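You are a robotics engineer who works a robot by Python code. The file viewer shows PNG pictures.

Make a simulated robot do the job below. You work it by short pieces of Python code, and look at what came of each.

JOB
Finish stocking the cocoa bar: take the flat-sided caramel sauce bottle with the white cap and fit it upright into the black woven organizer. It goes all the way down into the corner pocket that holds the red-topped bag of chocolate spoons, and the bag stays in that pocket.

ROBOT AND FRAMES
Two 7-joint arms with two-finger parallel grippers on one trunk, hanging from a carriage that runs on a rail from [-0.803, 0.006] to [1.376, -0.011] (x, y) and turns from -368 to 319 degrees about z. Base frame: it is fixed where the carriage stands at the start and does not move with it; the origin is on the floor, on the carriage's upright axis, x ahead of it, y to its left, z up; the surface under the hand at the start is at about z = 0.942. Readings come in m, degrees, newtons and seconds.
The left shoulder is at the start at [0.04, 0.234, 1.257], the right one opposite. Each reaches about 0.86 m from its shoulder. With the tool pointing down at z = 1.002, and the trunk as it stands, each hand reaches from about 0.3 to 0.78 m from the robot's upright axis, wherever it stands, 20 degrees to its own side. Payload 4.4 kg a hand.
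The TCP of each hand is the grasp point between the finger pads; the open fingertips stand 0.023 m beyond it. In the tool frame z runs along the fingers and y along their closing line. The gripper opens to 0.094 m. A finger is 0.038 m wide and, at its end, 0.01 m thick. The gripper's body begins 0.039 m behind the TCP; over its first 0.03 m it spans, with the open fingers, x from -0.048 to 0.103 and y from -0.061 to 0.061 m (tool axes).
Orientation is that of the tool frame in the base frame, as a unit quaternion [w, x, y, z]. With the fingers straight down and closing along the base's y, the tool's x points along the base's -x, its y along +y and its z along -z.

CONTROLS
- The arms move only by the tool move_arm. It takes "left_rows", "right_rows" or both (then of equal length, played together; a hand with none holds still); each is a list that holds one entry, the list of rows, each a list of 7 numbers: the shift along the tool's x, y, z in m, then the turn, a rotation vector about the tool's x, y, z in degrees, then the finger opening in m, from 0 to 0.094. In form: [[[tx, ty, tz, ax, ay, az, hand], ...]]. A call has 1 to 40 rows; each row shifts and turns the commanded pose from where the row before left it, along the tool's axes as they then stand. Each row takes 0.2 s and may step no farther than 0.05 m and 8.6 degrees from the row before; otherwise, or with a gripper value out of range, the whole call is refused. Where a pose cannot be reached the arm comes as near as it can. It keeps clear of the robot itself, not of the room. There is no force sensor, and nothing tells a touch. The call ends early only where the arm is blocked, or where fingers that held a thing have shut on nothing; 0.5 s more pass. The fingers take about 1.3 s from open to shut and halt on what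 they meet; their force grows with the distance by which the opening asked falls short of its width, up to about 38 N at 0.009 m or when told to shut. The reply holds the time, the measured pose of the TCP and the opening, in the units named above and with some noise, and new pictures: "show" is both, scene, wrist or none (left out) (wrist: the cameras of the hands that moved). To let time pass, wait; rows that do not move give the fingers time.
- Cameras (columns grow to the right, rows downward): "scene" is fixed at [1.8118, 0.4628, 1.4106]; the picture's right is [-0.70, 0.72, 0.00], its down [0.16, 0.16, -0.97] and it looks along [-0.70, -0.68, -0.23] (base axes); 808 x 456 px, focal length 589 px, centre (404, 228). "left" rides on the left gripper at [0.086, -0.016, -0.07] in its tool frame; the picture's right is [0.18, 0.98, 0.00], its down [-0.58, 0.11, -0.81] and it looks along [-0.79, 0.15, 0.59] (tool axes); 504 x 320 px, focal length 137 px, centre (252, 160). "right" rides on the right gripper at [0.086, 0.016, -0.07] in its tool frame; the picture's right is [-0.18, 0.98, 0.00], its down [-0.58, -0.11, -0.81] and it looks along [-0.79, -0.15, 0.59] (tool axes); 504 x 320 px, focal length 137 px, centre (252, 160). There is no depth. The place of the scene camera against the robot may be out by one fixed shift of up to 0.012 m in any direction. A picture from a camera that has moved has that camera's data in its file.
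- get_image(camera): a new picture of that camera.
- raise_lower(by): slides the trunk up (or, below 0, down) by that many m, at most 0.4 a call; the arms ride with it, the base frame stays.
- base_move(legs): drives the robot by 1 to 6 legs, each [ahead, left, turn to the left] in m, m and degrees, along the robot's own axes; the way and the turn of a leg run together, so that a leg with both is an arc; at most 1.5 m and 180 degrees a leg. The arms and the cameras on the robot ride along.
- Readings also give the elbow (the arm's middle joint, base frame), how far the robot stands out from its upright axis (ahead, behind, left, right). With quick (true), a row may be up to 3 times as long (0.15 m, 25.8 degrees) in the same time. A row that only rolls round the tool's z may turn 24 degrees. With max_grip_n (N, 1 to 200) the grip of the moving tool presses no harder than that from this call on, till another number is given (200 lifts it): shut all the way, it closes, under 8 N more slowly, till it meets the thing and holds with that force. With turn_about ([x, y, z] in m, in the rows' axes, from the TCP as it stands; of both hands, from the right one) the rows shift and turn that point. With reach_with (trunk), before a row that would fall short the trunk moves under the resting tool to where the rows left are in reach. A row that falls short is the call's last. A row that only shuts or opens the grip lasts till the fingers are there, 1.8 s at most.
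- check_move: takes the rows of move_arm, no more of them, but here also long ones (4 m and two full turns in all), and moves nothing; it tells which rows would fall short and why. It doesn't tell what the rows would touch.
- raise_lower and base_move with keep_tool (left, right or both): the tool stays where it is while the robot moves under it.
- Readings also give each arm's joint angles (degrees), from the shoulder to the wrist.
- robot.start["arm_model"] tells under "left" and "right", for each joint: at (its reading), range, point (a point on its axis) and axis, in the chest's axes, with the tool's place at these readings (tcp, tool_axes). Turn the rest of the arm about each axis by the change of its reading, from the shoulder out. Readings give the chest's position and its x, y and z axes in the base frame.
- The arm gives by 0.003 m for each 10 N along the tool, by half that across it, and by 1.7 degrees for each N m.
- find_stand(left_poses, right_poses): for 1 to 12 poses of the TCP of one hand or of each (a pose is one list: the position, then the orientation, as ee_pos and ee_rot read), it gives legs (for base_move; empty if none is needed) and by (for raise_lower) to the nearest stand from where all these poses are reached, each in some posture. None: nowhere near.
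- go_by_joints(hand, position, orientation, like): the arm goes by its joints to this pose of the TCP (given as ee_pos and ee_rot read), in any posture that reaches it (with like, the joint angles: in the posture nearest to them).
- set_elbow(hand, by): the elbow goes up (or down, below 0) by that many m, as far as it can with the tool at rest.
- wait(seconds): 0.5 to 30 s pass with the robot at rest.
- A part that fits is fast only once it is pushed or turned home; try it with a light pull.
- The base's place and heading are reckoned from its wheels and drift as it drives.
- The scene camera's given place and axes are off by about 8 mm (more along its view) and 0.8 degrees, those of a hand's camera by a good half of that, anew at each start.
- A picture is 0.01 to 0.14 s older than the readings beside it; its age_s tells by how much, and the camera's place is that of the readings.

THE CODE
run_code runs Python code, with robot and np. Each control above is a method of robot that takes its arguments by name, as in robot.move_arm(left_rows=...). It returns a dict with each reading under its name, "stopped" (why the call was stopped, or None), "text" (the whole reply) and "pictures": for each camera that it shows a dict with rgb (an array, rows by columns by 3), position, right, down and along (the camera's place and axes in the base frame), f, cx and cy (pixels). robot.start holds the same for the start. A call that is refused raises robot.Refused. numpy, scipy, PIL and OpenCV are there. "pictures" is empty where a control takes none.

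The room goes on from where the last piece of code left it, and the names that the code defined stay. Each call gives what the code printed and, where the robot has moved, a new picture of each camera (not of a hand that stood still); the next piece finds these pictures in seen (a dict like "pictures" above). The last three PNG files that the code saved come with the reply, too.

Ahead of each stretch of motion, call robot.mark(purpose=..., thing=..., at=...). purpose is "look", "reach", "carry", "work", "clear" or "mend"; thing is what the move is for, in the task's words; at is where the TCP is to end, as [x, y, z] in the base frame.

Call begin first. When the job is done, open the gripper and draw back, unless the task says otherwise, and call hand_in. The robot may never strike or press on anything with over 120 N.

Request:
begin()

```text
The code runs in /workdir/runs/start0.
t: 0.0
left_ee_pos: [0.6021, 0.1554, 1.1527]
left_ee_rot: [0.0, 0.0, 1.0, 0.0]
left_grip_width: 0.0942
left_joint angles: [75.6, 24.1, -55.7, 82.0, 71.3, -115.2, 49.7]
left_elbow: [0.3874, 0.3626, 1.1865]
right_ee_pos: [0.5536, -0.2826, 1.1691]
right_ee_rot: [0.0, 0.0, 1.0, 0.0]
right_grip_width: 0.0939
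right_joint angles: [74.7, 43.6, -54.6, 94.9, 80.1, -115.2, 45.7]
right_elbow: [0.3211, -0.4742, 1.2007]
trunk travel left (down, up): [-0.394, 0.376]
robot x, y, heading: [0.0023, -0.0018, -0.3]
stands out: [0.657, 0.094, 0.448, 0.558]
chest position: [-0.0004, 0.0009, 1.2566]
chest axes: [[1.0, 0.0, 0.0], [0.0, 1.0, 0.0], [0.0, 0.0, 1.0]]
at 0 s; pictures: scene, right, left
```

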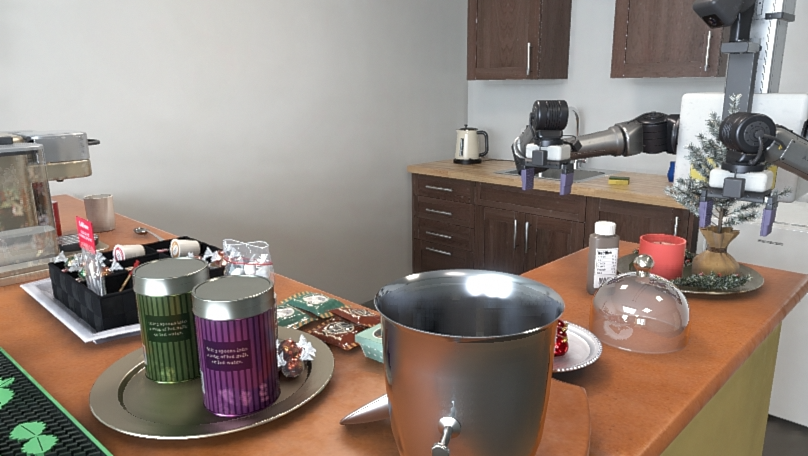

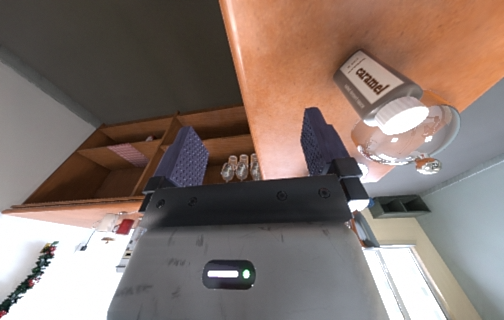

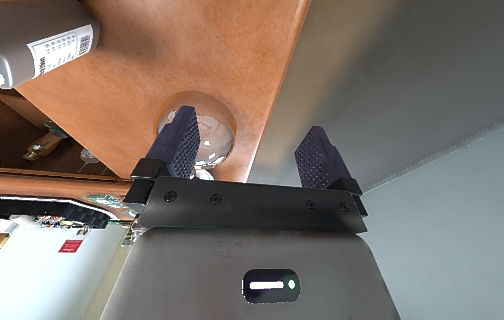

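```python
import json
from PIL import Image
s=robot.start
for k,v in s.items():
    if k not in('pictures',): print(k, v)
for k,p in s['pictures'].items():
    print(k,{a:(b if a!='rgb' else b.shape) for a,b in p.items()})
def save(p,name,box=None,sc=3):
    im=Image.fromarray(np.asarray(p['rgb']).astype('uint8'))
    if box: im=im.crop(box)
    im=im.resize((int(im.width*sc),int(im.height*sc)),Image.LANCZOS); im.save(name)
P0=s['pictures']
save(P0['scene'],'a.png',(0,180,300,380),4)
save(P0['scene'],'b.png',(508,160,808,380),4)
save(P0['scene'],'c.png',None,2)
```

```text
stopped None
text t: 0.0
left_ee_pos: [0.6021, 0.1554, 1.1527]
left_ee_rot: [0.0, 0.0, 1.0, 0.0]
left_grip_width: 0.0942
left_joint angles: [75.6, 24.1, -55.7, 82.0, 71.3, -115.2, 49.7]
left_elbow: [0.3874, 0.3626, 1.1865]
right_ee_pos: [0.5536, -0.2826, 1.1691]
right_ee_rot: [0.0, 0.0, 1.0, 0.0]
right_grip_width: 0.0939
right_joint angles: [74.7, 43.6, -54.6, 94.9, 80.1, -115.2, 45.7]
right_elbow: [0.3211, -0.4742, 1.2007]
trunk travel left (down, up): [-0.394, 0.376]
robot x, y, heading: [0.0023, -0.0018, -0.3]
stands out: [0.657, 0.094, 0.448, 0.558]
chest position: [-0.0004, 0.0009, 1.2566]
chest axes: [[1.0, 0.0, 0.0], [0.0, 1.0, 0.0], [0.0, 0.0, 1.0]]
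t 0.0
left_ee_pos [0.6021, 0.1554, 1.1527]
left_ee_rot [0.0, 0.0, 1.0, 0.0]
left_grip_width 0.0942
left_joint angles [75.6, 24.1, -55.7, 82.0, 71.3, -115.2, 49.7]
left_elbow [0.3874, 0.3626, 1.1865]
right_ee_pos [0.5536, -0.2826, 1.1691]
right_ee_rot [0.0, 0.0, 1.0, 0.0]
right_grip_width 0.0939
right_joint angles [74.7, 43.6, -54.6, 94.9, 80.1, -115.2, 45.7]
right_elbow [0.3211, -0.4742, 1.2007]
trunk travel left (down, up) [-0.394, 0.376]
robot x, y, heading [0.0023, -0.0018, -0.3]
stands out [0.657, 0.094, 0.448, 0.558]
chest position [-0.0004, 0.0009, 1.2566]
chest axes [[1.0, 0.0, 0.0], [0.0, 1.0, 0.0], [0.0, 0.0, 1.0]]
arm_model {'left': {'at': [75.57, 24.06, -55.71, 81.95, 71.32, -115.17, 49.67], 'range': [[-66.0, 170.0], [-23.0, 147.0], [-147.0, 147.0], [2.0, 144.0], [-164.0, 164.0], [-115.0, 115.0], [-172.0, 172.0]], 'point': [[0.04, 0.1614, 0.0], [0.04, 0.2343, 0.0], [0.1394, 0.2801, -0.0255], [0.3858, 0.3634, -0.0707], [0.4721, 0.3075, -0.0355], [0.6018, 0.1547, 0.0586], [0.6018, 0.1547, 0.0036]], 'axis': [[0.0, -1.0, 0.0], [0.2491, 0.0, 0.9685], [-0.8844, -0.4076, 0.2275], [0.0165, -0.5144, -0.8574], [-0.5857, 0.69, -0.4253], [-0.7624, -0.6471, 0.0001], [0.0001, 0.0, 1.0]], 'slides': [False, False, False, False, False, False, False], 'tcp': [0.6018, 0.1547, -0.1034], 'tool_axes': [[-1.0, 0.0, 0.0001], [0.0, 1.0, 0.0], [-0.0001, 0.0, -1.0]]}, 'right': {'at': [74.71, 43.57, -54.63, 94.94, 80.09, -115.17, 45.68], 'range': [[-66.0, 170.0], [-23.0, 147.0], [-147.0, 147.0], [2.0, 144.0], [-164.0, 164.0], [-115.0, 115.0], [-172.0, 172.0]], 'point': [[0.04, -0.1614, 0.0], [0.04, -0.2344, 0.0], [0.1185, -0.3118, -0.0214], [0.3234, -0.474, -0.0587], [0.4129, -0.4264, -0.0193], [0.5528, -0.283, 0.0748], [0.5528, -0.283, 0.0198]], 'axis': [[0.0, -1.0, 0.0], [-0.2637, 0.0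, -0.9646], [0.6988, -0.6893, -0.1911], [-0.1698, -0.4193, 0.8918], [0.632, 0.648, 0.425], [0.7156, -0.6985, 0.0008], [0.0004, -0.0007, -1.0]], 'slides': [False, False, False, False, False, False, False], 'tcp': [0.5529, -0.2831, -0.0872], 'tool_axes': [[-1.0, -0.0003, -0.0004], [-0.0003, 1.0, -0.0007], [0.0004, -0.0007, -1.0]]}}
scene {'position': array([1.8118, 0.4628, 1.4106]), 'right': array([-0.6974,  0.7167,  0.    ]), 'down': array([ 0.1637,  0.1593, -0.9736]), 'along': array([-0.6977, -0.679 , -0.2284]), 'f': 588.6, 'cx': 404.0, 'cy': 228.0, 'age_s': 0.019, 'rgb': (456, 808, 3)}
right {'position': array([ 0.4666, -0.2656,  1.2393]), 'right': array([ 0.184 ,  0.983 , -0.0015]), 'down': array([ 0.58  , -0.1074,  0.8075]), 'along': array([ 0.7936, -0.1494, -0.5898]), 'f': 136.8, 'cx': 252.0, 'cy': 160.0, 'age_s': 0.036, 'rgb': (320, 504, 3)}
left {'position': array([0.5162, 0.1379, 1.2232]), 'right': array([-1.838e-01,  9.829e-01, -3.000e-04]), 'down': array([0.5813, 0.1089, 0.8064]), 'along': array([ 0.7927,  0.1481, -0.5914]), 'f': 136.8, 'cx': 252.0, 'cy': 160.0, 'age_s': 0.031, 'rgb': (320, 504, 3)}
at 0 s; pictures: a.png, b.png, c.png
```

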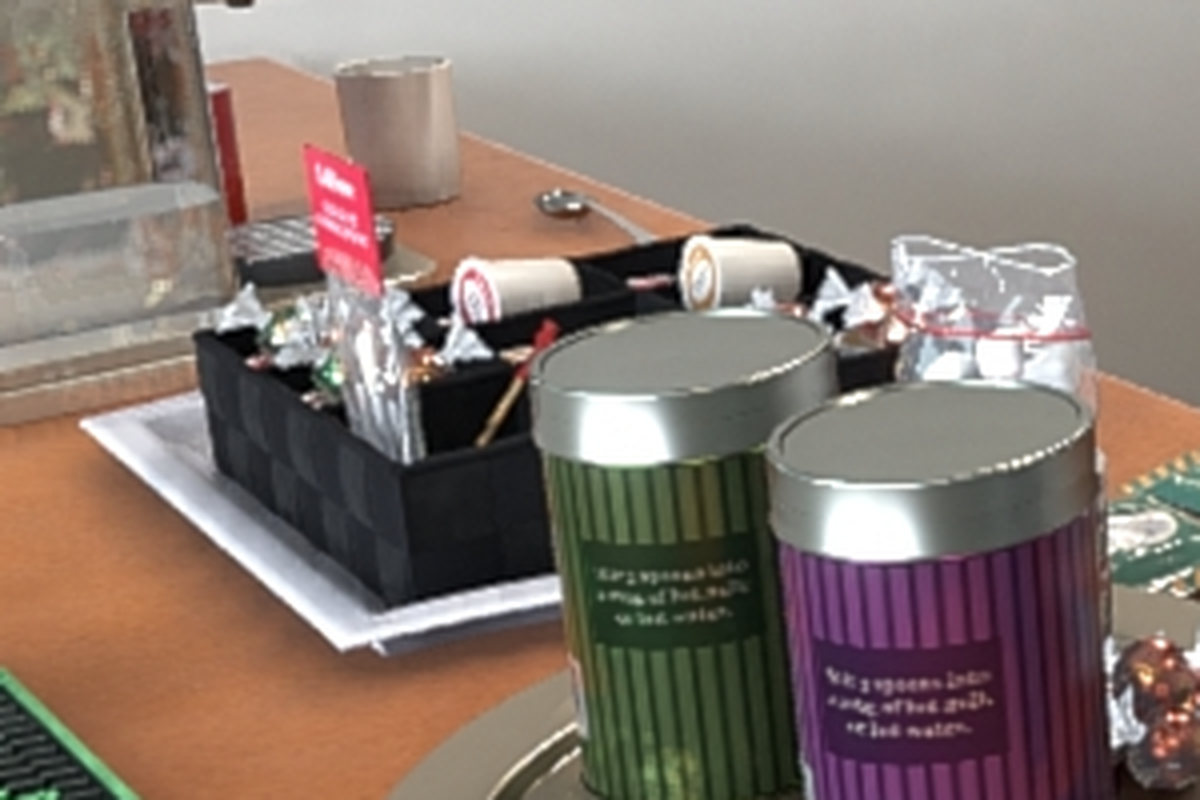

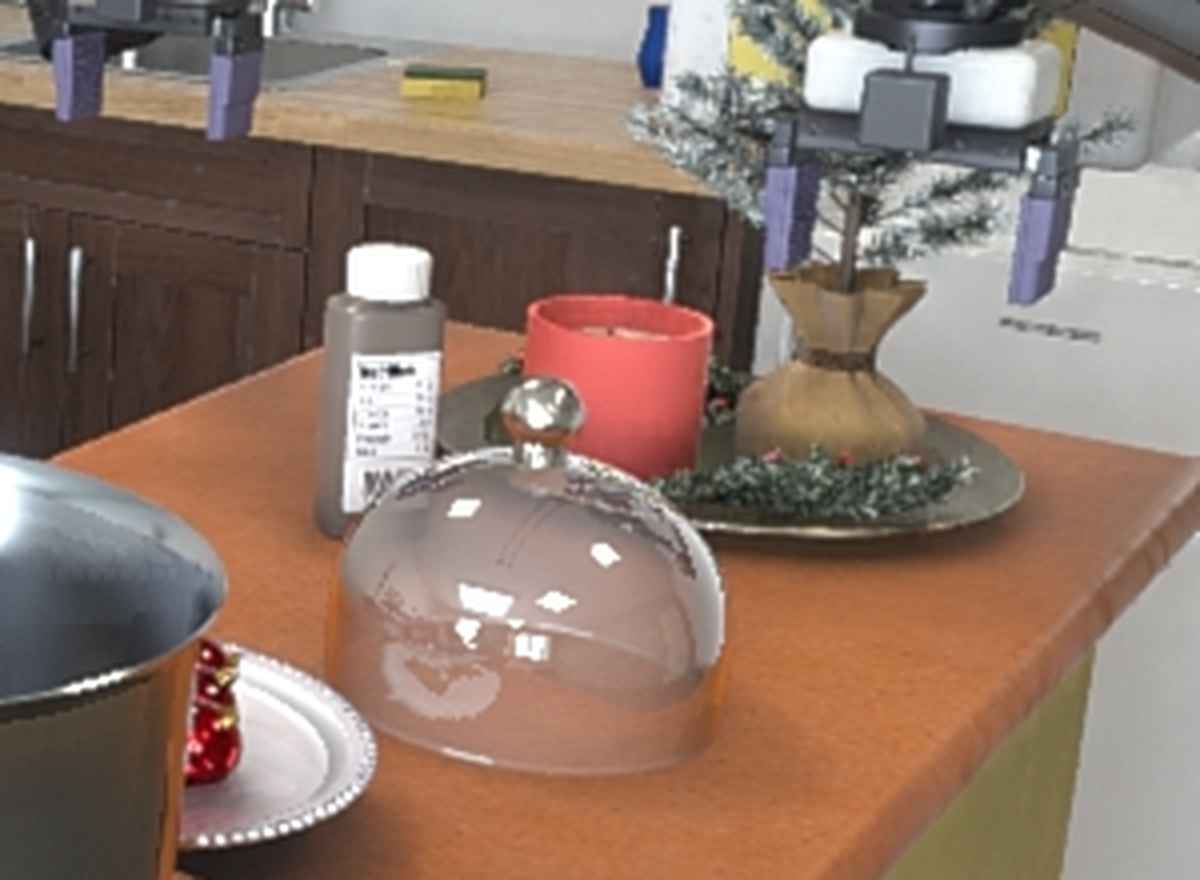

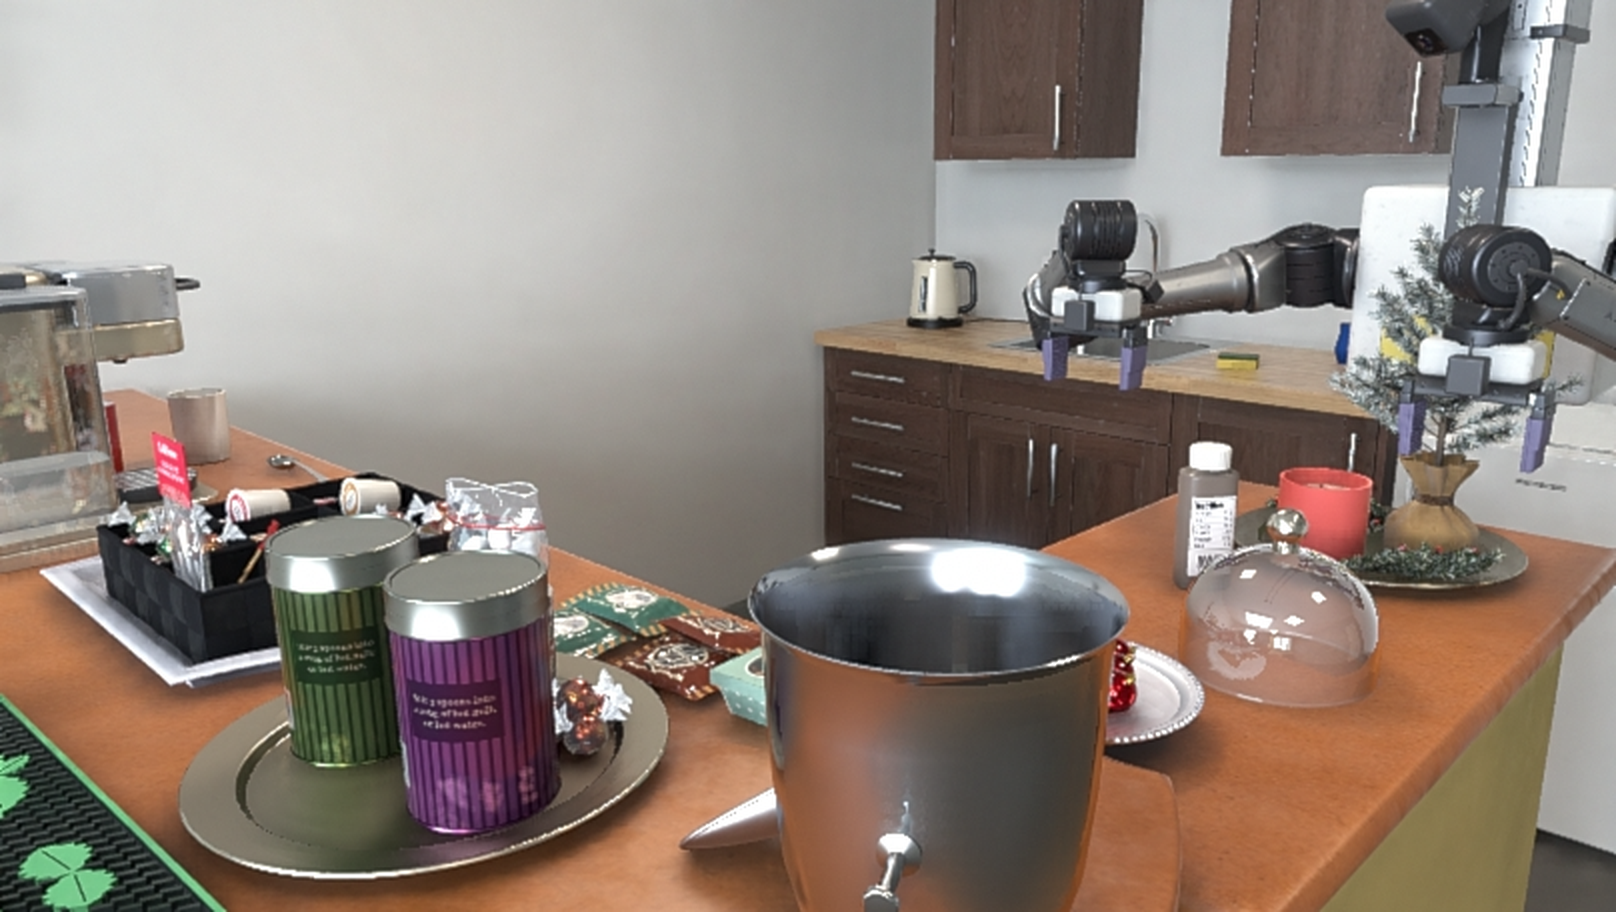

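```python
def ray(p,u,v):
    d=np.array(p['along'])+np.array(p['right'])*(u-p['cx'])/p['f']+np.array(p['down'])*(v-p['cy'])/p['f']
    return np.array(p['position']),d/np.linalg.norm(d)
def onz(p,u,v,z):
    o,d=ray(p,u,v); return o+d*(z-o[2])/d[2]
def proj(p,X):
    r=np.array(X)-np.array(p['position']); a=r@np.array(p['along'])
    return np.stack([p['cx']+p['f']*(r@np.array(p['right']))/a,p['cy']+p['f']*(r@np.array(p['down']))/a],-1)
def tri(*obs):
    A=np.zeros((3,3));b=np.zeros(3)
    for p,u,v in obs:
        o,d=ray(p,u,v);M=np.eye(3)-np.outer(d,d);A+=M;b+=M@o
    X=np.linalg.solve(A,b)
    return X,[np.round(proj(p,X)-[u,v],1) for p,u,v in obs]
np.set_printoptions(precision=4,suppress=True)
S=P0['scene']
for n,(u,v,z) in dict(bottle=(592,294,.942),dome=(640,352,.942),org_near=(97,332,.947),org_left=(54,298,.947),paper_n=(85,342,.942),paper_l=(20,286,.942),green=(175,382,.95),purple=(238,416,.95),mug=(100,232,.942),tree=(718,275,.95),candle=(660,278,.95),edge1=(520,276,.942),edge2=(590,247,.942),edge3=(806,275,.942),edge4=(640,450,.942),edge5=(275,273,.942),edge6=(375,310,.942),edge7=(67,195,.942)).items():
    print(n,onz(S,u,v,z))
save(P0['right'],'a.png',(300,20,504,200),6)
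save(P0['left'],'b.png',(0,0,260,200),5)
save(P0['scene'],'c.png',(570,210,640,310),10)
```

```text
bottle [ 0.5596 -0.1372  0.942 ]
dome [0.7926 0.0757 0.942 ]
org_near [ 1.4586 -0.7235  0.947 ]
org_left [ 1.4568 -1.0003  0.947 ]
paper_n [ 1.4881 -0.7021  0.942 ]
paper_l [ 1.4844 -1.1711  0.942 ]
green [ 1.4461 -0.4106  0.95  ]
purple [ 1.4286 -0.2462  0.95  ]
mug [ 1.1411 -1.627   0.942 ]
tree [0.222  0.0356 0.95  ]
candle [ 0.3503 -0.0609  0.95  ]
edge1 [ 0.5607 -0.3361  0.942 ]
edge2 [ 0.1656 -0.344   0.942 ]
edge3 [0.0348 0.1922 0.942 ]
edge4 [1.0915 0.2019 0.942 ]
edge5 [ 0.9881 -0.8121  0.942 ]
edge6 [ 0.9873 -0.4281  0.942 ]
edge7 [ 0.9826 -2.4981  0.942 ]
at 0 s; pictures: a.png, b.png, c.png
```

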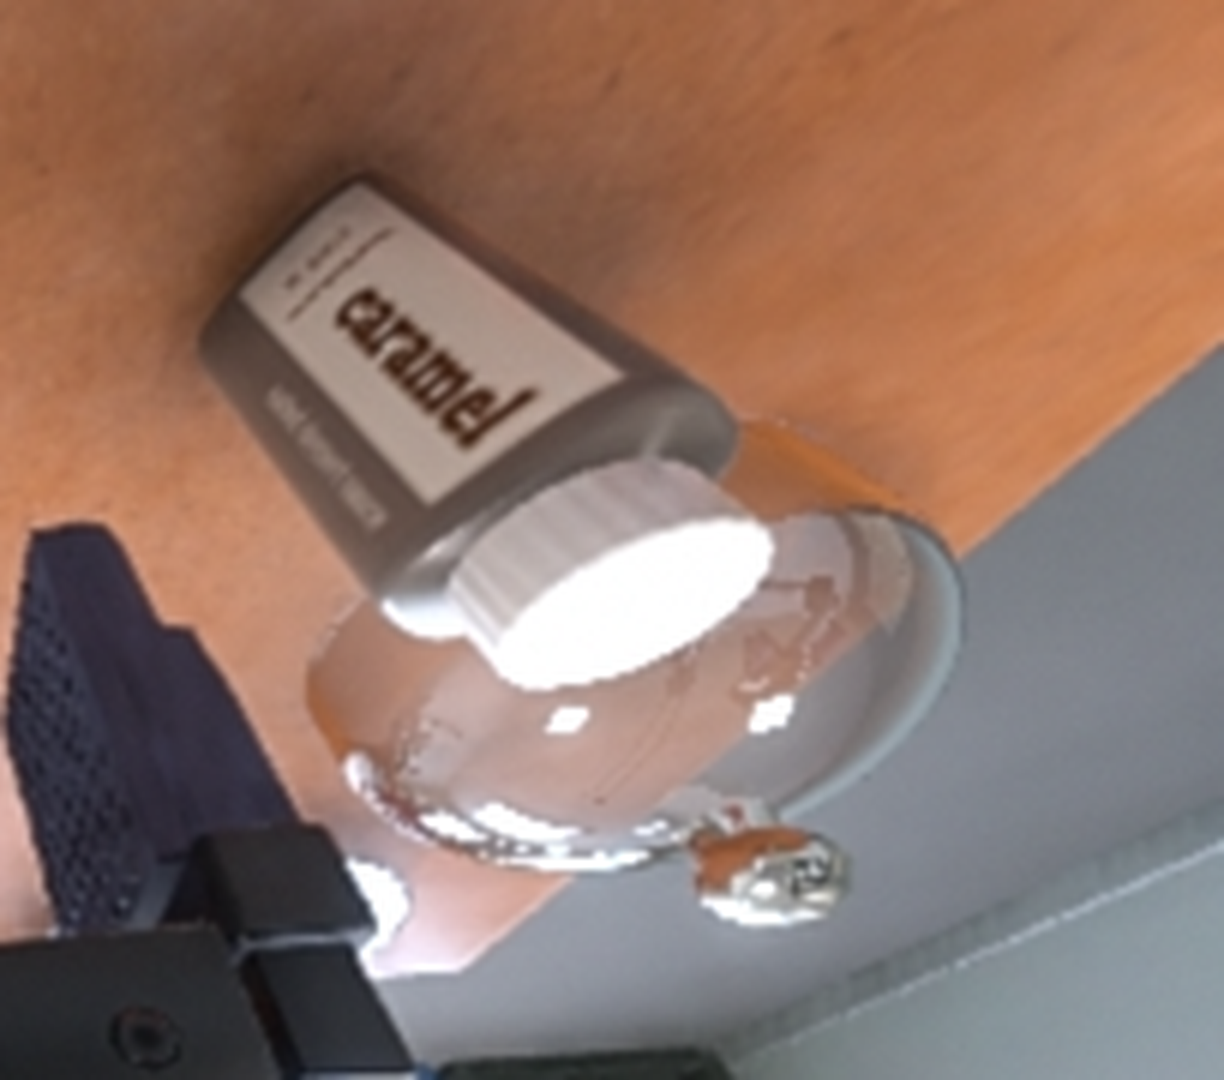

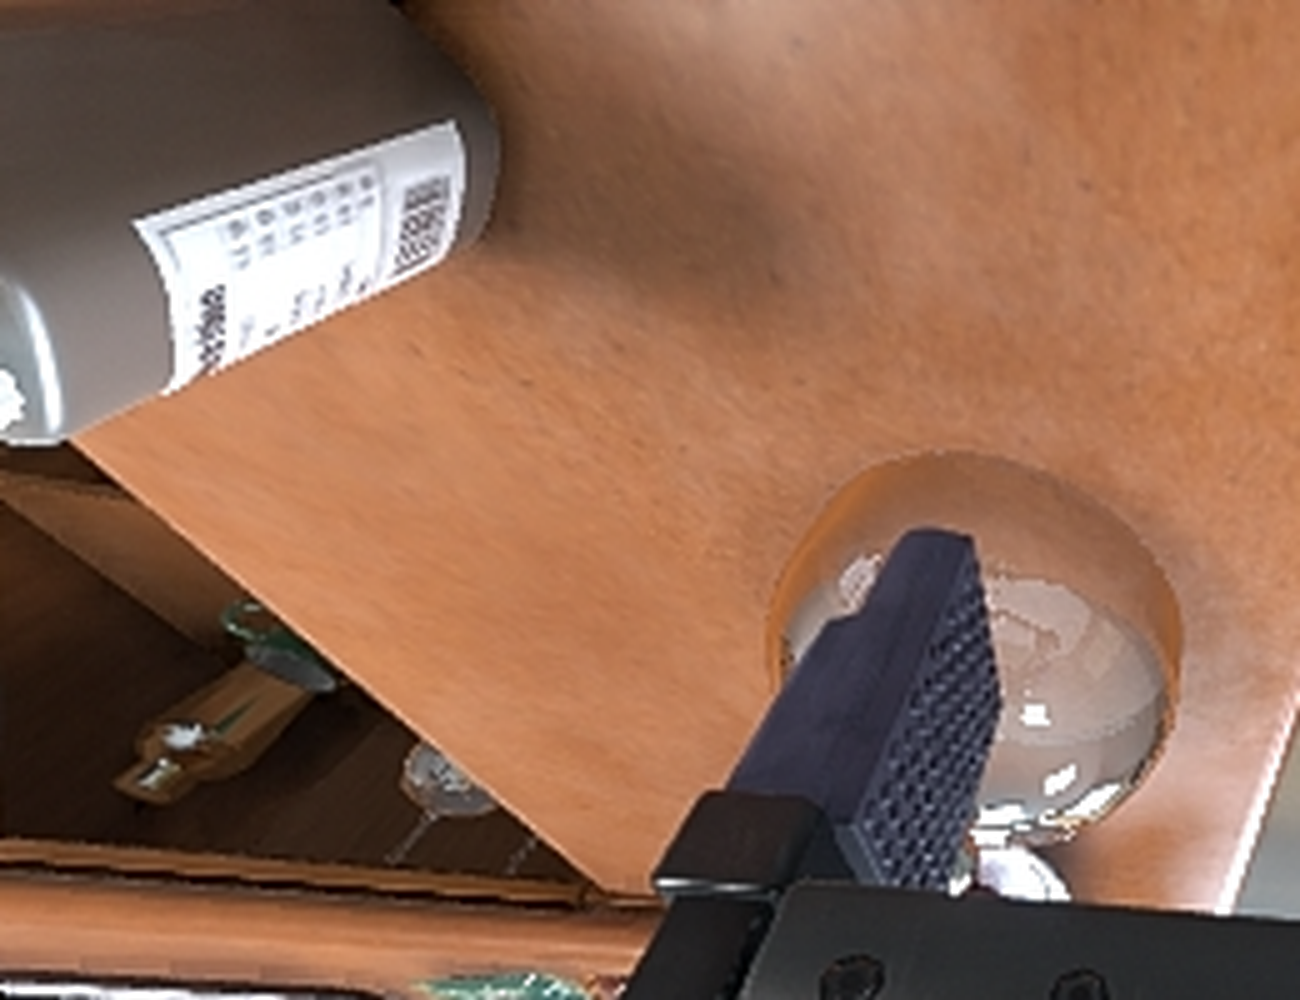

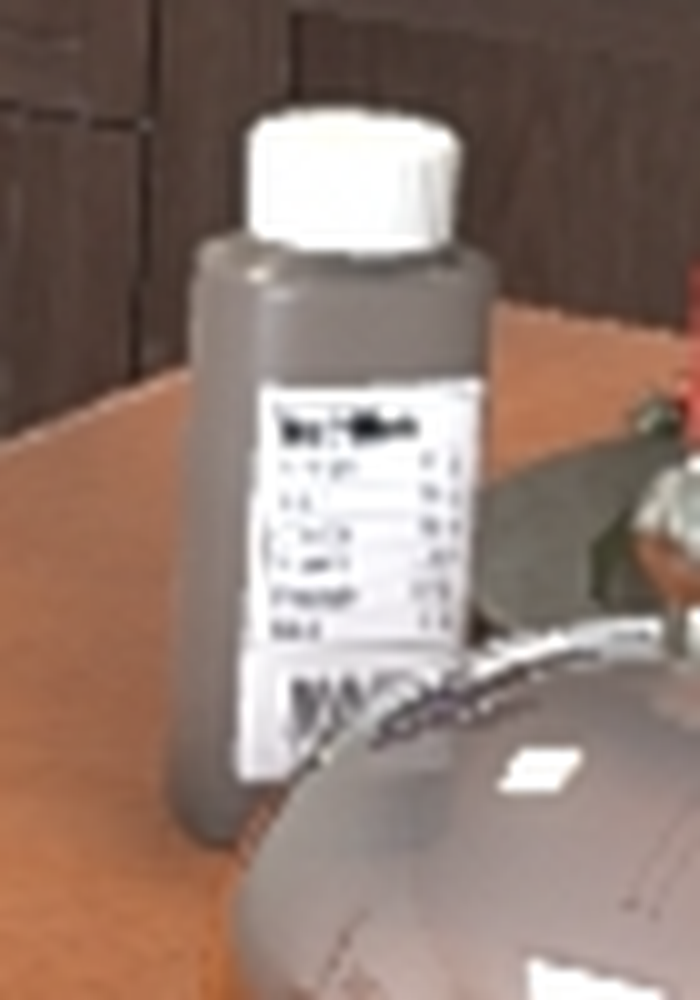

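```python
R0=P0['right'];L0=P0['left']
cap,e=tri((R0,405,120),(S,605.5,222.9));print(cap,e)
# cap diameter
for uv in [(300+773/6,20+545/6),(300+492/6,20+650/6),(300+600/6,20+550/6),(300+660/6,20+650/6)]:
    print(onz(R0,*uv,cap[2]))
# bottom corners
for uv in [(300+200/6,20+345/6),(300+365/6,20+172/6),(300+290/6,20+225/6)]:
    print('bot',onz(R0,*uv,.942))
for z in (.95,.955,.96):
  print(z,[onz(R0,300+u/6,20+v/6,z) for u,v in[(238,294),(362,183)]])
for z in (1.05,1.06,1.07,1.08):
  print(z,[onz(R0,300+u/6,20+v/6,z) for u,v in[(427,507),(626,375)]])
# back label
print(tri((L0,135/5,220/5),(S,570+48.5,210+38.0)))
print(tri((L0,163/5,395/5),(S,570+26.0,210+38.4)))
for uv in [(400/5,5/5),(490/5,105/5),(498/5,180/5),(478/5,245/5)]:
    print('botL',onz(L0,*uv,.942))
print('dome knob',tri((R0,300+772/6,20+877/6),(S,508+543/4,160+411/4)))
```

```text
[ 0.5871 -0.1129  1.119 ] [array([11.1, -1.5]), array([-3.4,  1.4])]
[ 0.5788 -0.1074  1.119 ]
[ 0.5955 -0.1405  1.119 ]
[ 0.5747 -0.135   1.119 ]
[ 0.6013 -0.1094  1.119 ]
bot [ 0.6192 -0.1277  0.942 ]
bot [ 0.5781 -0.0941  0.942 ]
bot [ 0.5881 -0.1106  0.942 ]
0.95 [array([ 0.6014, -0.124 ,  0.95  ]), array([ 0.5777, -0.0984,  0.95  ])]
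0.955 [array([ 0.5991, -0.1265,  0.955 ]), array([ 0.5758, -0.1013,  0.955 ])]
0.96 [array([ 0.5968, -0.1289,  0.96  ]), array([ 0.5738, -0.1042,  0.96  ])]
1.05 [array([ 0.6147, -0.111 ,  1.05  ]), array([ 0.5875, -0.084 ,  1.05  ])]
1.06 [array([ 0.6068, -0.1191,  1.06  ]), array([ 0.5811, -0.0936,  1.06  ])]
1.07 [array([ 0.599 , -0.1273,  1.07  ]), array([ 0.5747, -0.1032,  1.07  ])]
1.08 [array([ 0.5912, -0.1355,  1.08  ]), array([ 0.5683, -0.1128,  1.08  ])]
(array([ 0.5926, -0.0638,  1.068 ]), [array([-12. ,   1.3]), array([1.9, 2.9])])
(array([ 0.6307, -0.0966,  1.0665]), [array([-11.9,   2.5]), array([2. , 3.7])])
botL [ 0.5803 -0.0855  0.942 ]
botL [ 0.5977 -0.0752  0.942 ]
botL [ 0.6163 -0.0845  0.942 ]
botL [ 0.6361 -0.1023  0.942 ]
dome knob (array([0.7507, 0.0435, 1.0929]), [array([6.8, 0.7]), array([-4.1,  2.2])])
at 0 s; pictures: none, as the robot has not moved
```

```python
from PIL import ImageDraw
from scipy.spatial.transform import Rotation as Rot
def Rq(q): return Rot.from_quat([q[1],q[2],q[3],q[0]]).as_matrix()
def qR(R):
    q=Rot.from_matrix(R).as_quat(); return [q[3],q[0],q[1],q[2]]
def overlay(p,name,box,sc,lines=[],pts=[],gamma=1.0,rgb=None):
    a=np.asarray(p['rgb'] if rgb is None else rgb).astype(float)
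    a=(255*(a/255)**gamma).clip(0,255).astype('uint8')
    im=Image.fromarray(a).crop(box); im=im.resize((int(im.width*sc),int(im.height*sc)),Image.BICUBIC)
    d=ImageDraw.Draw(im)
    cols=['lime','cyan','yellow','magenta','red','orange']
    for i,l in enumerate(lines):
        uv=(proj(p,np.array(l))-np.array(box[:2]))*sc
        d.line([tuple(x) for x in uv],fill=cols[i%6],width=1)
    for X in pts:
        u,v=(proj(p,X)-np.array(box[:2]))*sc; d.ellipse([u-3,v-3,u+3,v+3],outline='red')
    im.save(name)
def avg(cam,n=8):
    ps=[robot.get_image(camera=cam) for _ in range(n)]
    ps=[q['pictures'][cam] if 'pictures' in q else q for q in ps]
    o=dict(ps[-1]); o['rgb']=np.mean([q['rgb'].astype(float) for q in ps],0)
    for k in('position','right','down','along'): o[k]=np.mean([q[k] for q in ps],0)
    return o
S=avg('scene',12);R0=avg('right');L0=avg('left')
def fingers(pos,R,w):
    L=[]
    for sg in(1,-1):
        y0=sg*w/2;y1=sg*(w/2+.01)
        L.append([pos+R@np.array(v) for v in[(-.019,y0,.023),(.019,y0,.023),(.019,y1,.023),(-.019,y1,.023),(-.019,y0,.023),(-.019,y0,-.039)]])
    return L
Rd=Rq([0,0,1,0])
overlay(S,'a.png',(500,120,600,210),12,fingers(np.array(s['right_ee_pos']),Rd,.094))
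overlay(S,'b.png',(685,150,795,250),11,fingers(np.array(s['left_ee_pos']),Rd,.094))
overlay(R0,'c.png',(120,80,400,240),5,fingers(np.array(s['right_ee_pos']),Rd,.094))
print(R0['position'],R0['along'])
```

```text
[ 0.4666 -0.2656  1.2393] [ 0.7936 -0.1494 -0.5898]
at 0 s; pictures: a.png, b.png, c.png
```

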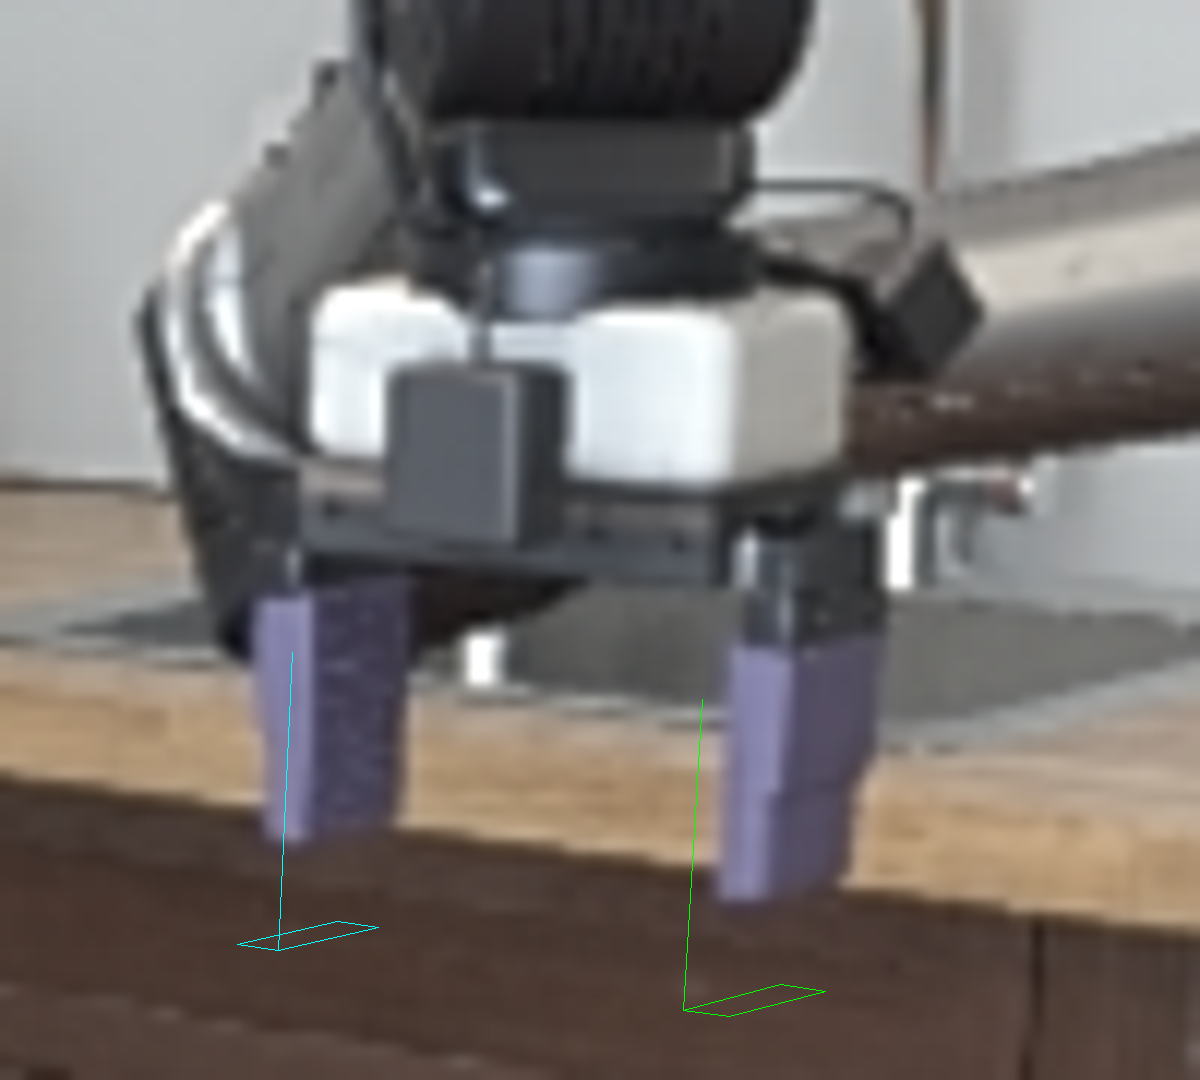

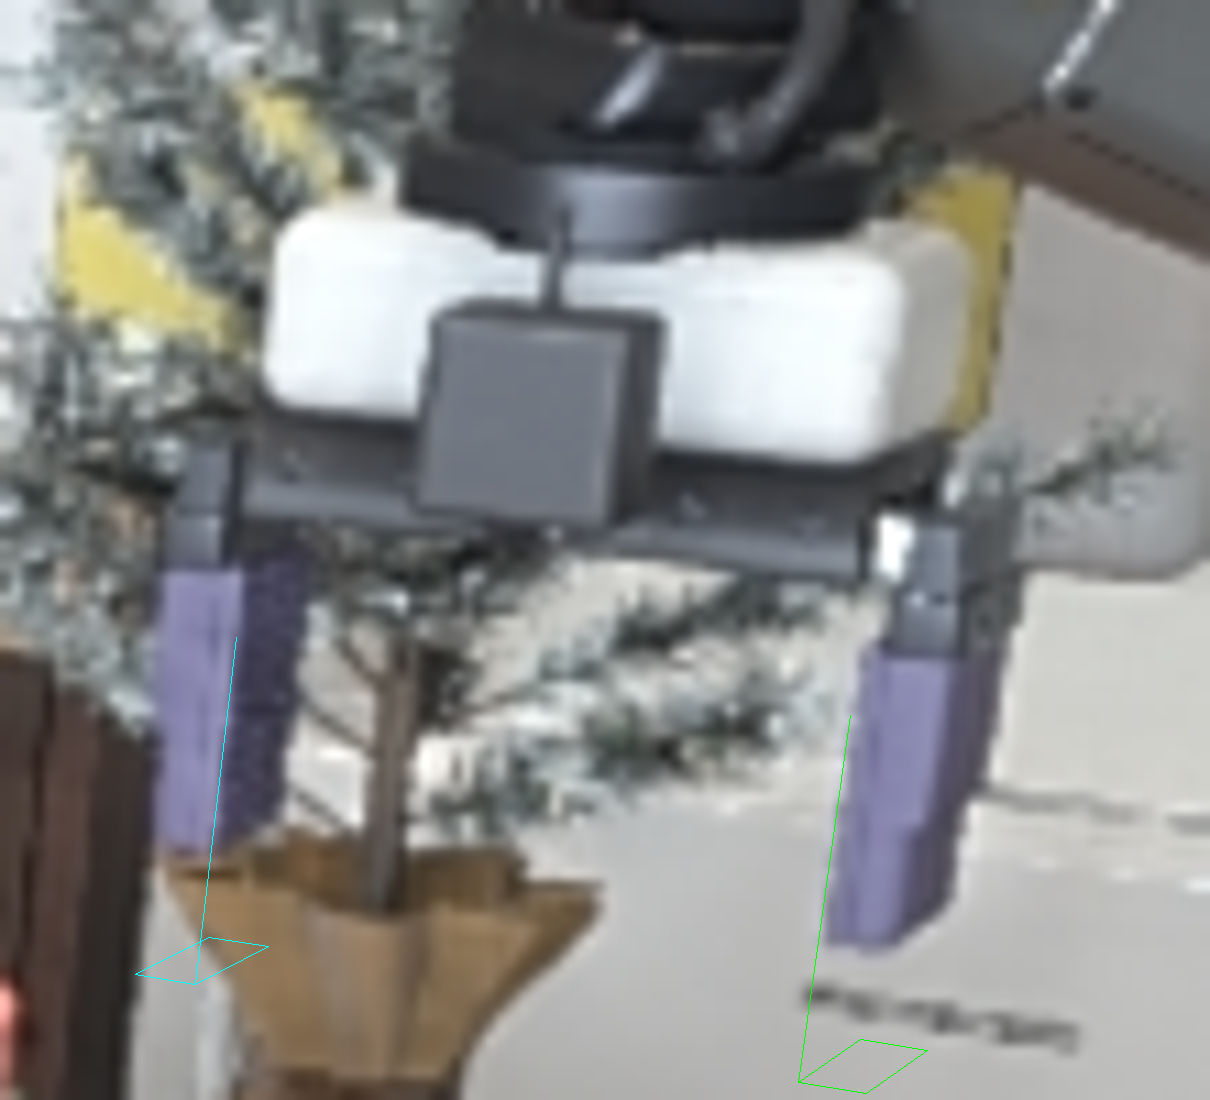

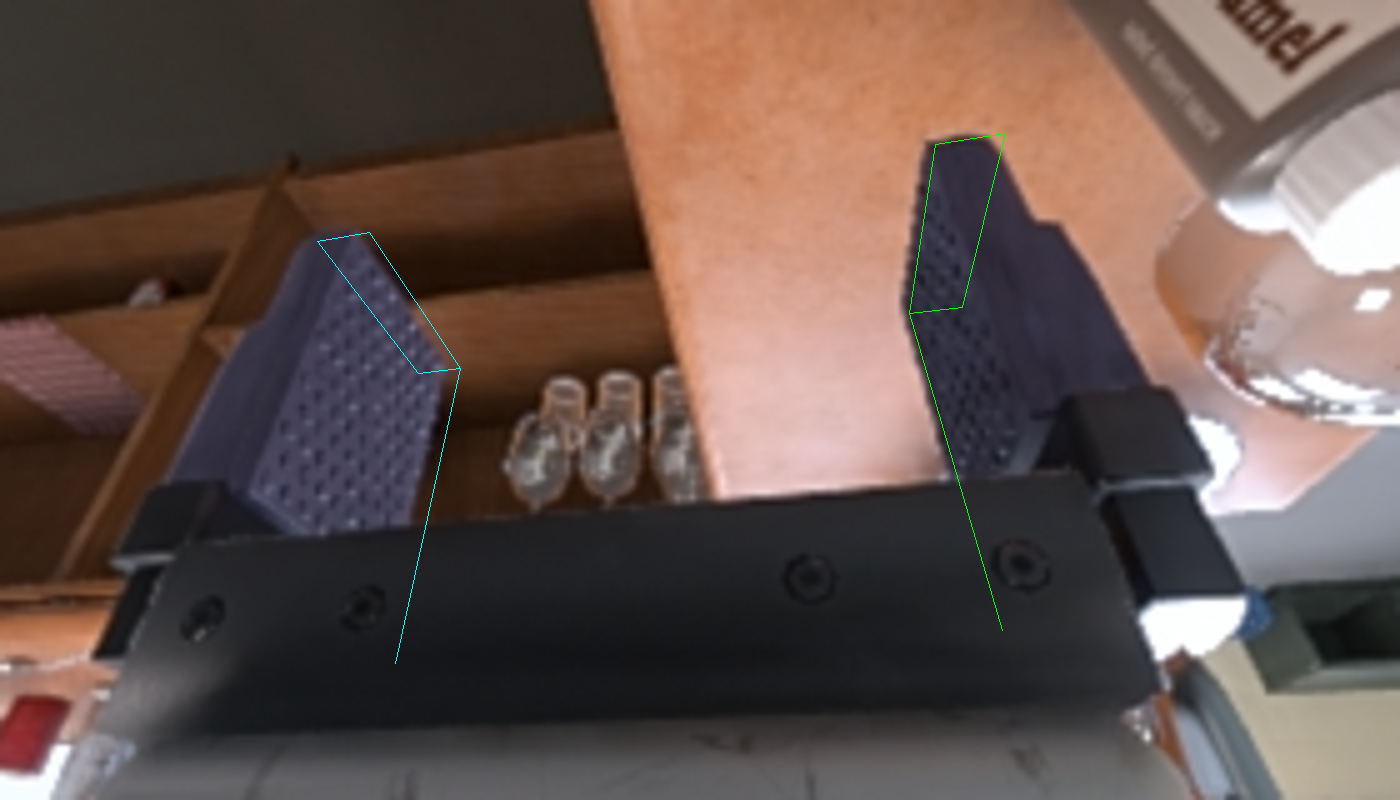

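```python
S=avg('scene',30)
overlay(S,'a.png',(40,205,160,345),9,gamma=0.5)
overlay(S,'b.png',(30,200,290,350),6,gamma=0.55)
overlay(S,'c.png',(620,0,808,300),4,gamma=0.9)
```

```text
at 0 s; pictures: a.png, b.png, c.png
```

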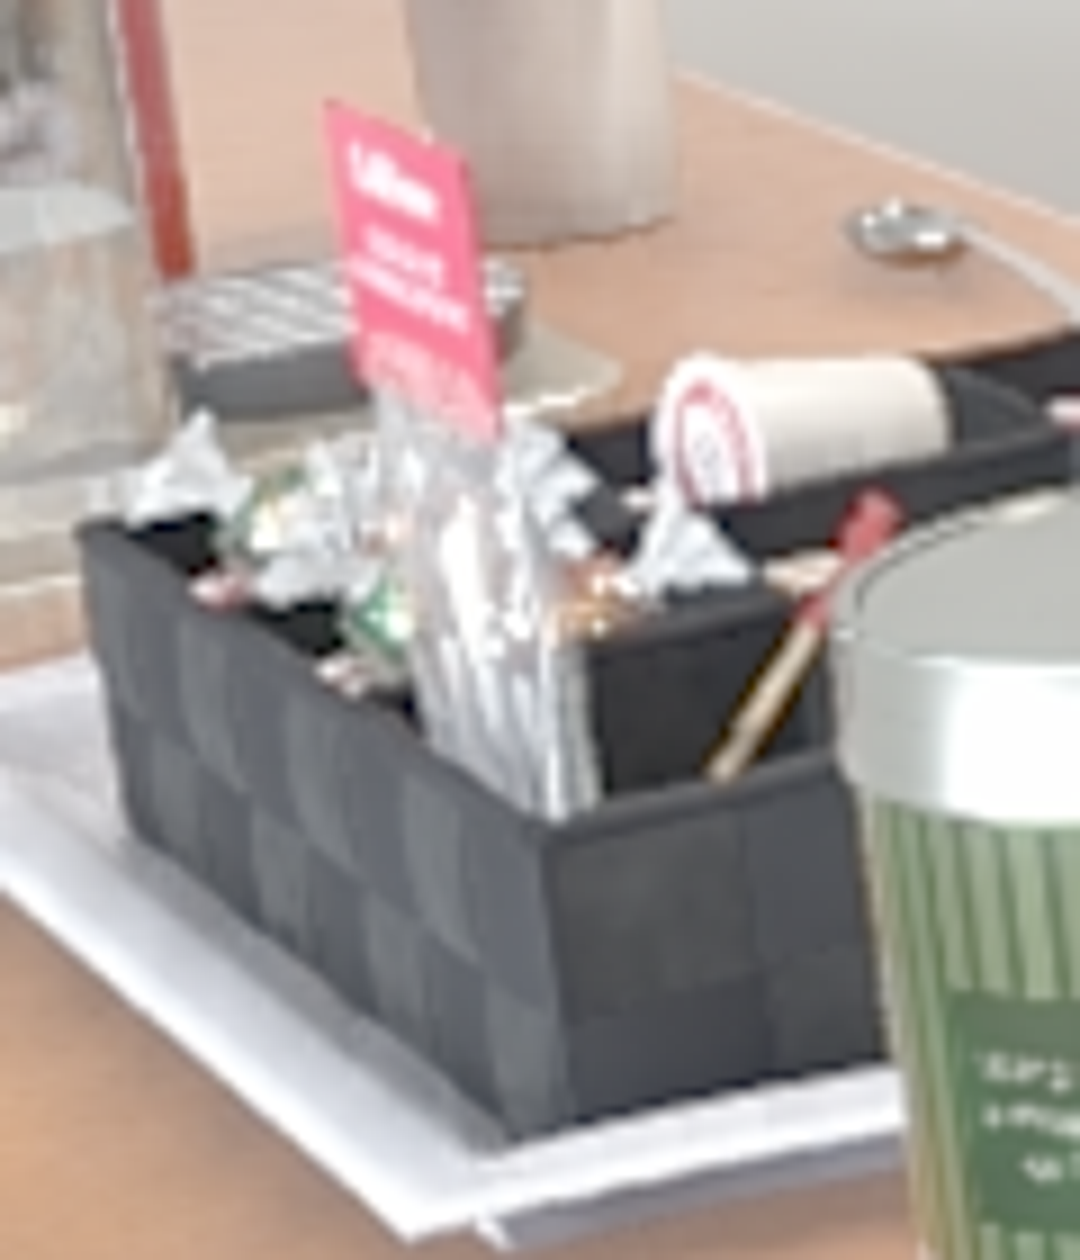

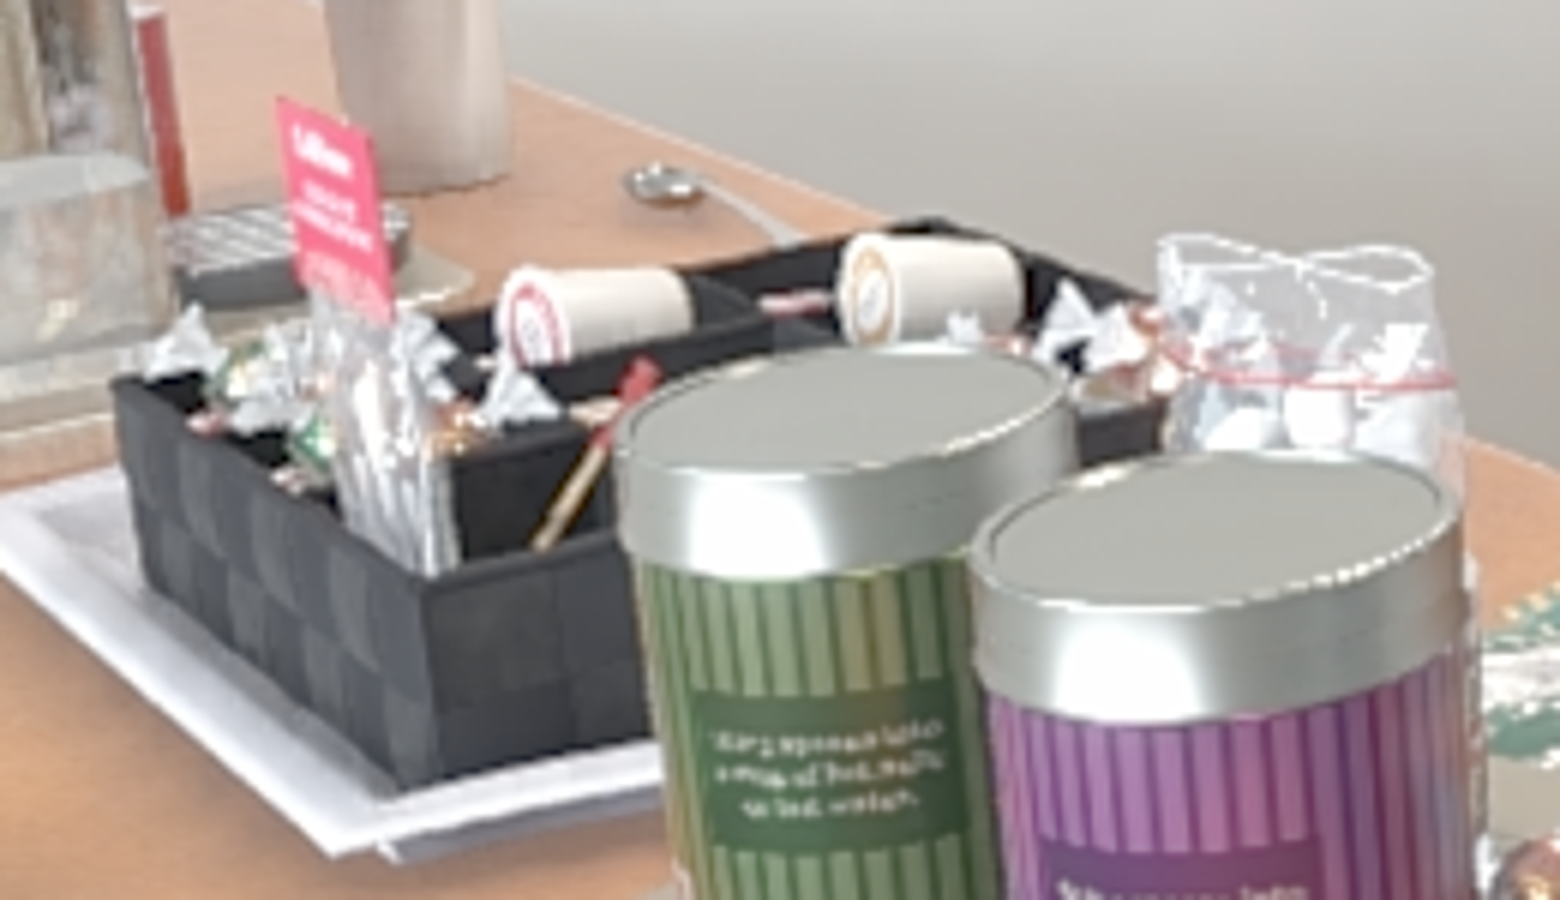

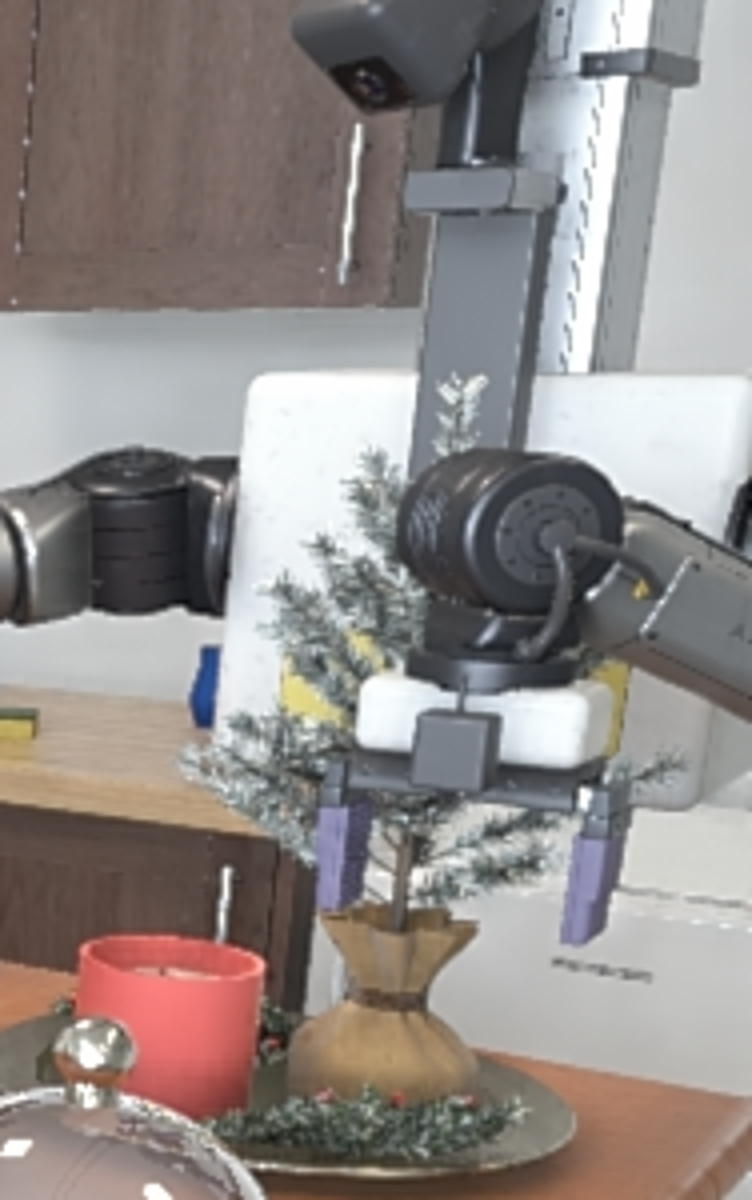

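```python
from scipy.optimize import least_squares
from scipy.ndimage import map_coordinates
def adj(p,x):
    o=dict(p); B=np.array([p['right'],p['down'],p['along']]).T
    B2=B@Rot.from_rotvec(np.radians(x[3:6])).as_matrix()
    o['position']=np.array(p['position'])+B@x[:3]; o['right'],o['down'],o['along']=B2.T
    return o
def edge(p,a,b,w=3,n=25):
    g=np.asarray(p['rgb']).astype(float);a=np.array(a,float);b=np.array(b,float)
    t=(b-a)/np.linalg.norm(b-a);nn=np.array([-t[1],t[0]]);out=[]
    ss=np.arange(-w,w+.01,.1)
    for k in np.linspace(0,1,n):
        c=a+(b-a)*k
        def smp(o):
            q=c[None]+(ss+o)[:,None]*nn
            return np.stack([map_coordinates(g[...,ch],[q[:,1]-.5,q[:,0]-.5],order=1) for ch in range(3)],1)
        gr=np.linalg.norm(smp(.7)-smp(-.7),axis=1)**4
        out.append(c+nn*(gr@ss)/gr.sum())
    out=np.array(out)
    for it in range(2):
        m=out.mean(0);d=np.linalg.svd(out-m)[2];r=(out-m)@d[1];out=out[np.abs(r)<max(.3,1.5*r.std())]
    m=out.mean(0);d=np.linalg.svd(out-m)[2];tt=(out-m)@d[0]
    return m+d[0]*tt.min(),m+d[0]*tt.max(),((out-m)@d[1]).std()
V=[edge(S,*ab) for ab in [((467.5,3),(467,76)),((573,3),(568,76)),((616,3),(610.5,74)),((412,180),(413.5,268)),((781,330),(764,450))]]
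HX=[edge(S,*ab) for ab in [((523,275),(586,248.5)),((779,323),(664,452))]]
HY=[edge(S,*ab) for ab in [((277,274),(372,309)),((118,214),(175,236)),((3,350),(108,452)),((470,79.5),(565,79))]]
print(V,HX,HY)
pr=np.array(s['right_ee_pos']);pl=np.array(s['left_ee_pos'])
SC=[]
for pos,y,d in[(pr,-.052,(27/12,-104/12)),(pr,.052,(32/12,-111/12)),(pl,-.052,(20/11,-130/11)),(pl,.052,(25/11,-142/11))]:
    X=pos+[0,y,-.023]; SC.append((X,proj(S,X)+d))
def lineres(p,l,dirv):
    n=np.cross(ray(p,*l[0])[1],ray(p,*l[1])[1]);L=np.linalg.norm(l[0]-l[1])
    return (n/np.linalg.norm(n))@dirv*L/0.3
def res(x):
    p=adj(S,x);r=list(x[:3]/[.008,.008,.012])+list(x[3:6]/.55)
    for X,uv in SC: r+=list((proj(p,X)-uv)/.6)
    for l in V: r.append(lineres(p,l,[0,0,1]))
    a=np.radians(x[6]);r.append(x[6]/1)
    for l in HX: r.append(lineres(p,l,[np.cos(a),np.sin(a),0]))
    for l in [HY[0],HY[1],(HY[0][0],HY[1][0])]: r.append(lineres(p,l,[-np.sin(a),np.cos(a),0]))
    for ob in [((R0,405,120),(p,605.5,222.9)),((R0,300+772/6,20+877/6),(p,508+543/4,160+411/4)),((L0,27,44),(p,618.5,248)),((L0,32.6,79),(p,596,248.4))]:
        r+=list(np.ravel(tri2(*ob)[1])/2.5)
    return r
def tri2(*obs):
    A=np.zeros((3,3));b=np.zeros(3)
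    for p,u,v in obs:
        o,d=ray(p,u,v);M=np.eye(3)-np.outer(d,d);A+=M;b+=M@o
    X=np.linalg.solve(A,b)
    return X,[proj(p,X)-[u,v] for p,u,v in obs]
f=least_squares(res,np.zeros(7),loss='soft_l1');print(f.x,np.round(f.fun,1))
xs=f.x[:6];Sc=adj(S,xs)
print(tri((R0,405,120),(Sc,605.5,222.9)))
print(tri((L0,27,44),(Sc,618.5,248)),tri((L0,32.6,79),(Sc,596,248.4)))
print('knob',tri((R0,300+772/6,20+877/6),(Sc,508+543/4,160+411/4)))
```

```text
[(array([466.8351,  75.9985]), array([467.6218,   3.    ]), np.float64(0.11280058904198312)), (array([567.8135,  75.988 ]), array([571.724 ,   2.9137]), np.float64(0.10985836959112233)), (array([615.5393,   2.9639]), array([610.6172,  74.0081]), np.float64(0.12005304519184583)), (array([411.8934, 180.0035]), array([412.2917, 268.0198]), np.float64(0.060431814446333554)), (array([780.696 , 329.9556]), array([762.7212, 449.8175]), np.float64(0.11674447230563709))] [(array([522.4554, 273.7041]), array([585.6561, 247.6807]), np.float64(0.09272028867787906)), (array([774.1932, 328.3603]), array([663.4883, 451.5441]), np.float64(0.10776884942507224))] [(array([277.1216, 273.6728]), array([371.8312, 309.4639]), np.float64(0.1152569333268053)), (array([117.8158, 214.4744]), array([172.8999, 234.3755]), np.float64(0.12101344228636209)), (array([  1.1127, 351.9472]), array([107.6725, 452.339 ]), np.float64(0.37240863849213723)), (array([470.0027,  80.197 ]), array([564.9997,  78.9699]), np.float64(0.09012836088130094))]
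[-0.0028  0.0075 -0.007  -0.4558 -0.2037  0.6022 -0.1521] [-0.4  0.9 -0.6 -0.8 -0.4  1.1  0.3 -0.3 -0.5 -0.3  0.7  0.2 -0.2  0.4
  0.7 -0.1 -0.1  1.  -0.2 -0.2 -0.2  0.1 -1.2  0.7  0.1  0.5 -0.1 -0.2
  0.1  0.2  0.  -0.2  0.1  0.6 -0.1 -0.1 -0.2 -0.2  0.1  0.   0.1]
(array([ 0.6033, -0.1026,  1.1029]), [array([ 1.2, -0.2]), array([-0.5,  0.2])])
(array([ 0.5971, -0.0712,  1.0511]), [array([ 1.5, -0.1]), array([-0.3, -0.4])]) (array([ 0.6363, -0.1035,  1.051 ]), [array([-0.6,  0.1]), array([0.1, 0.2])])
knob (array([0.7689, 0.0541, 1.0808]), [array([0.6, 0.1]), array([-0.4,  0.2])])
at 0 s; pictures: none, as the robot has not moved
```

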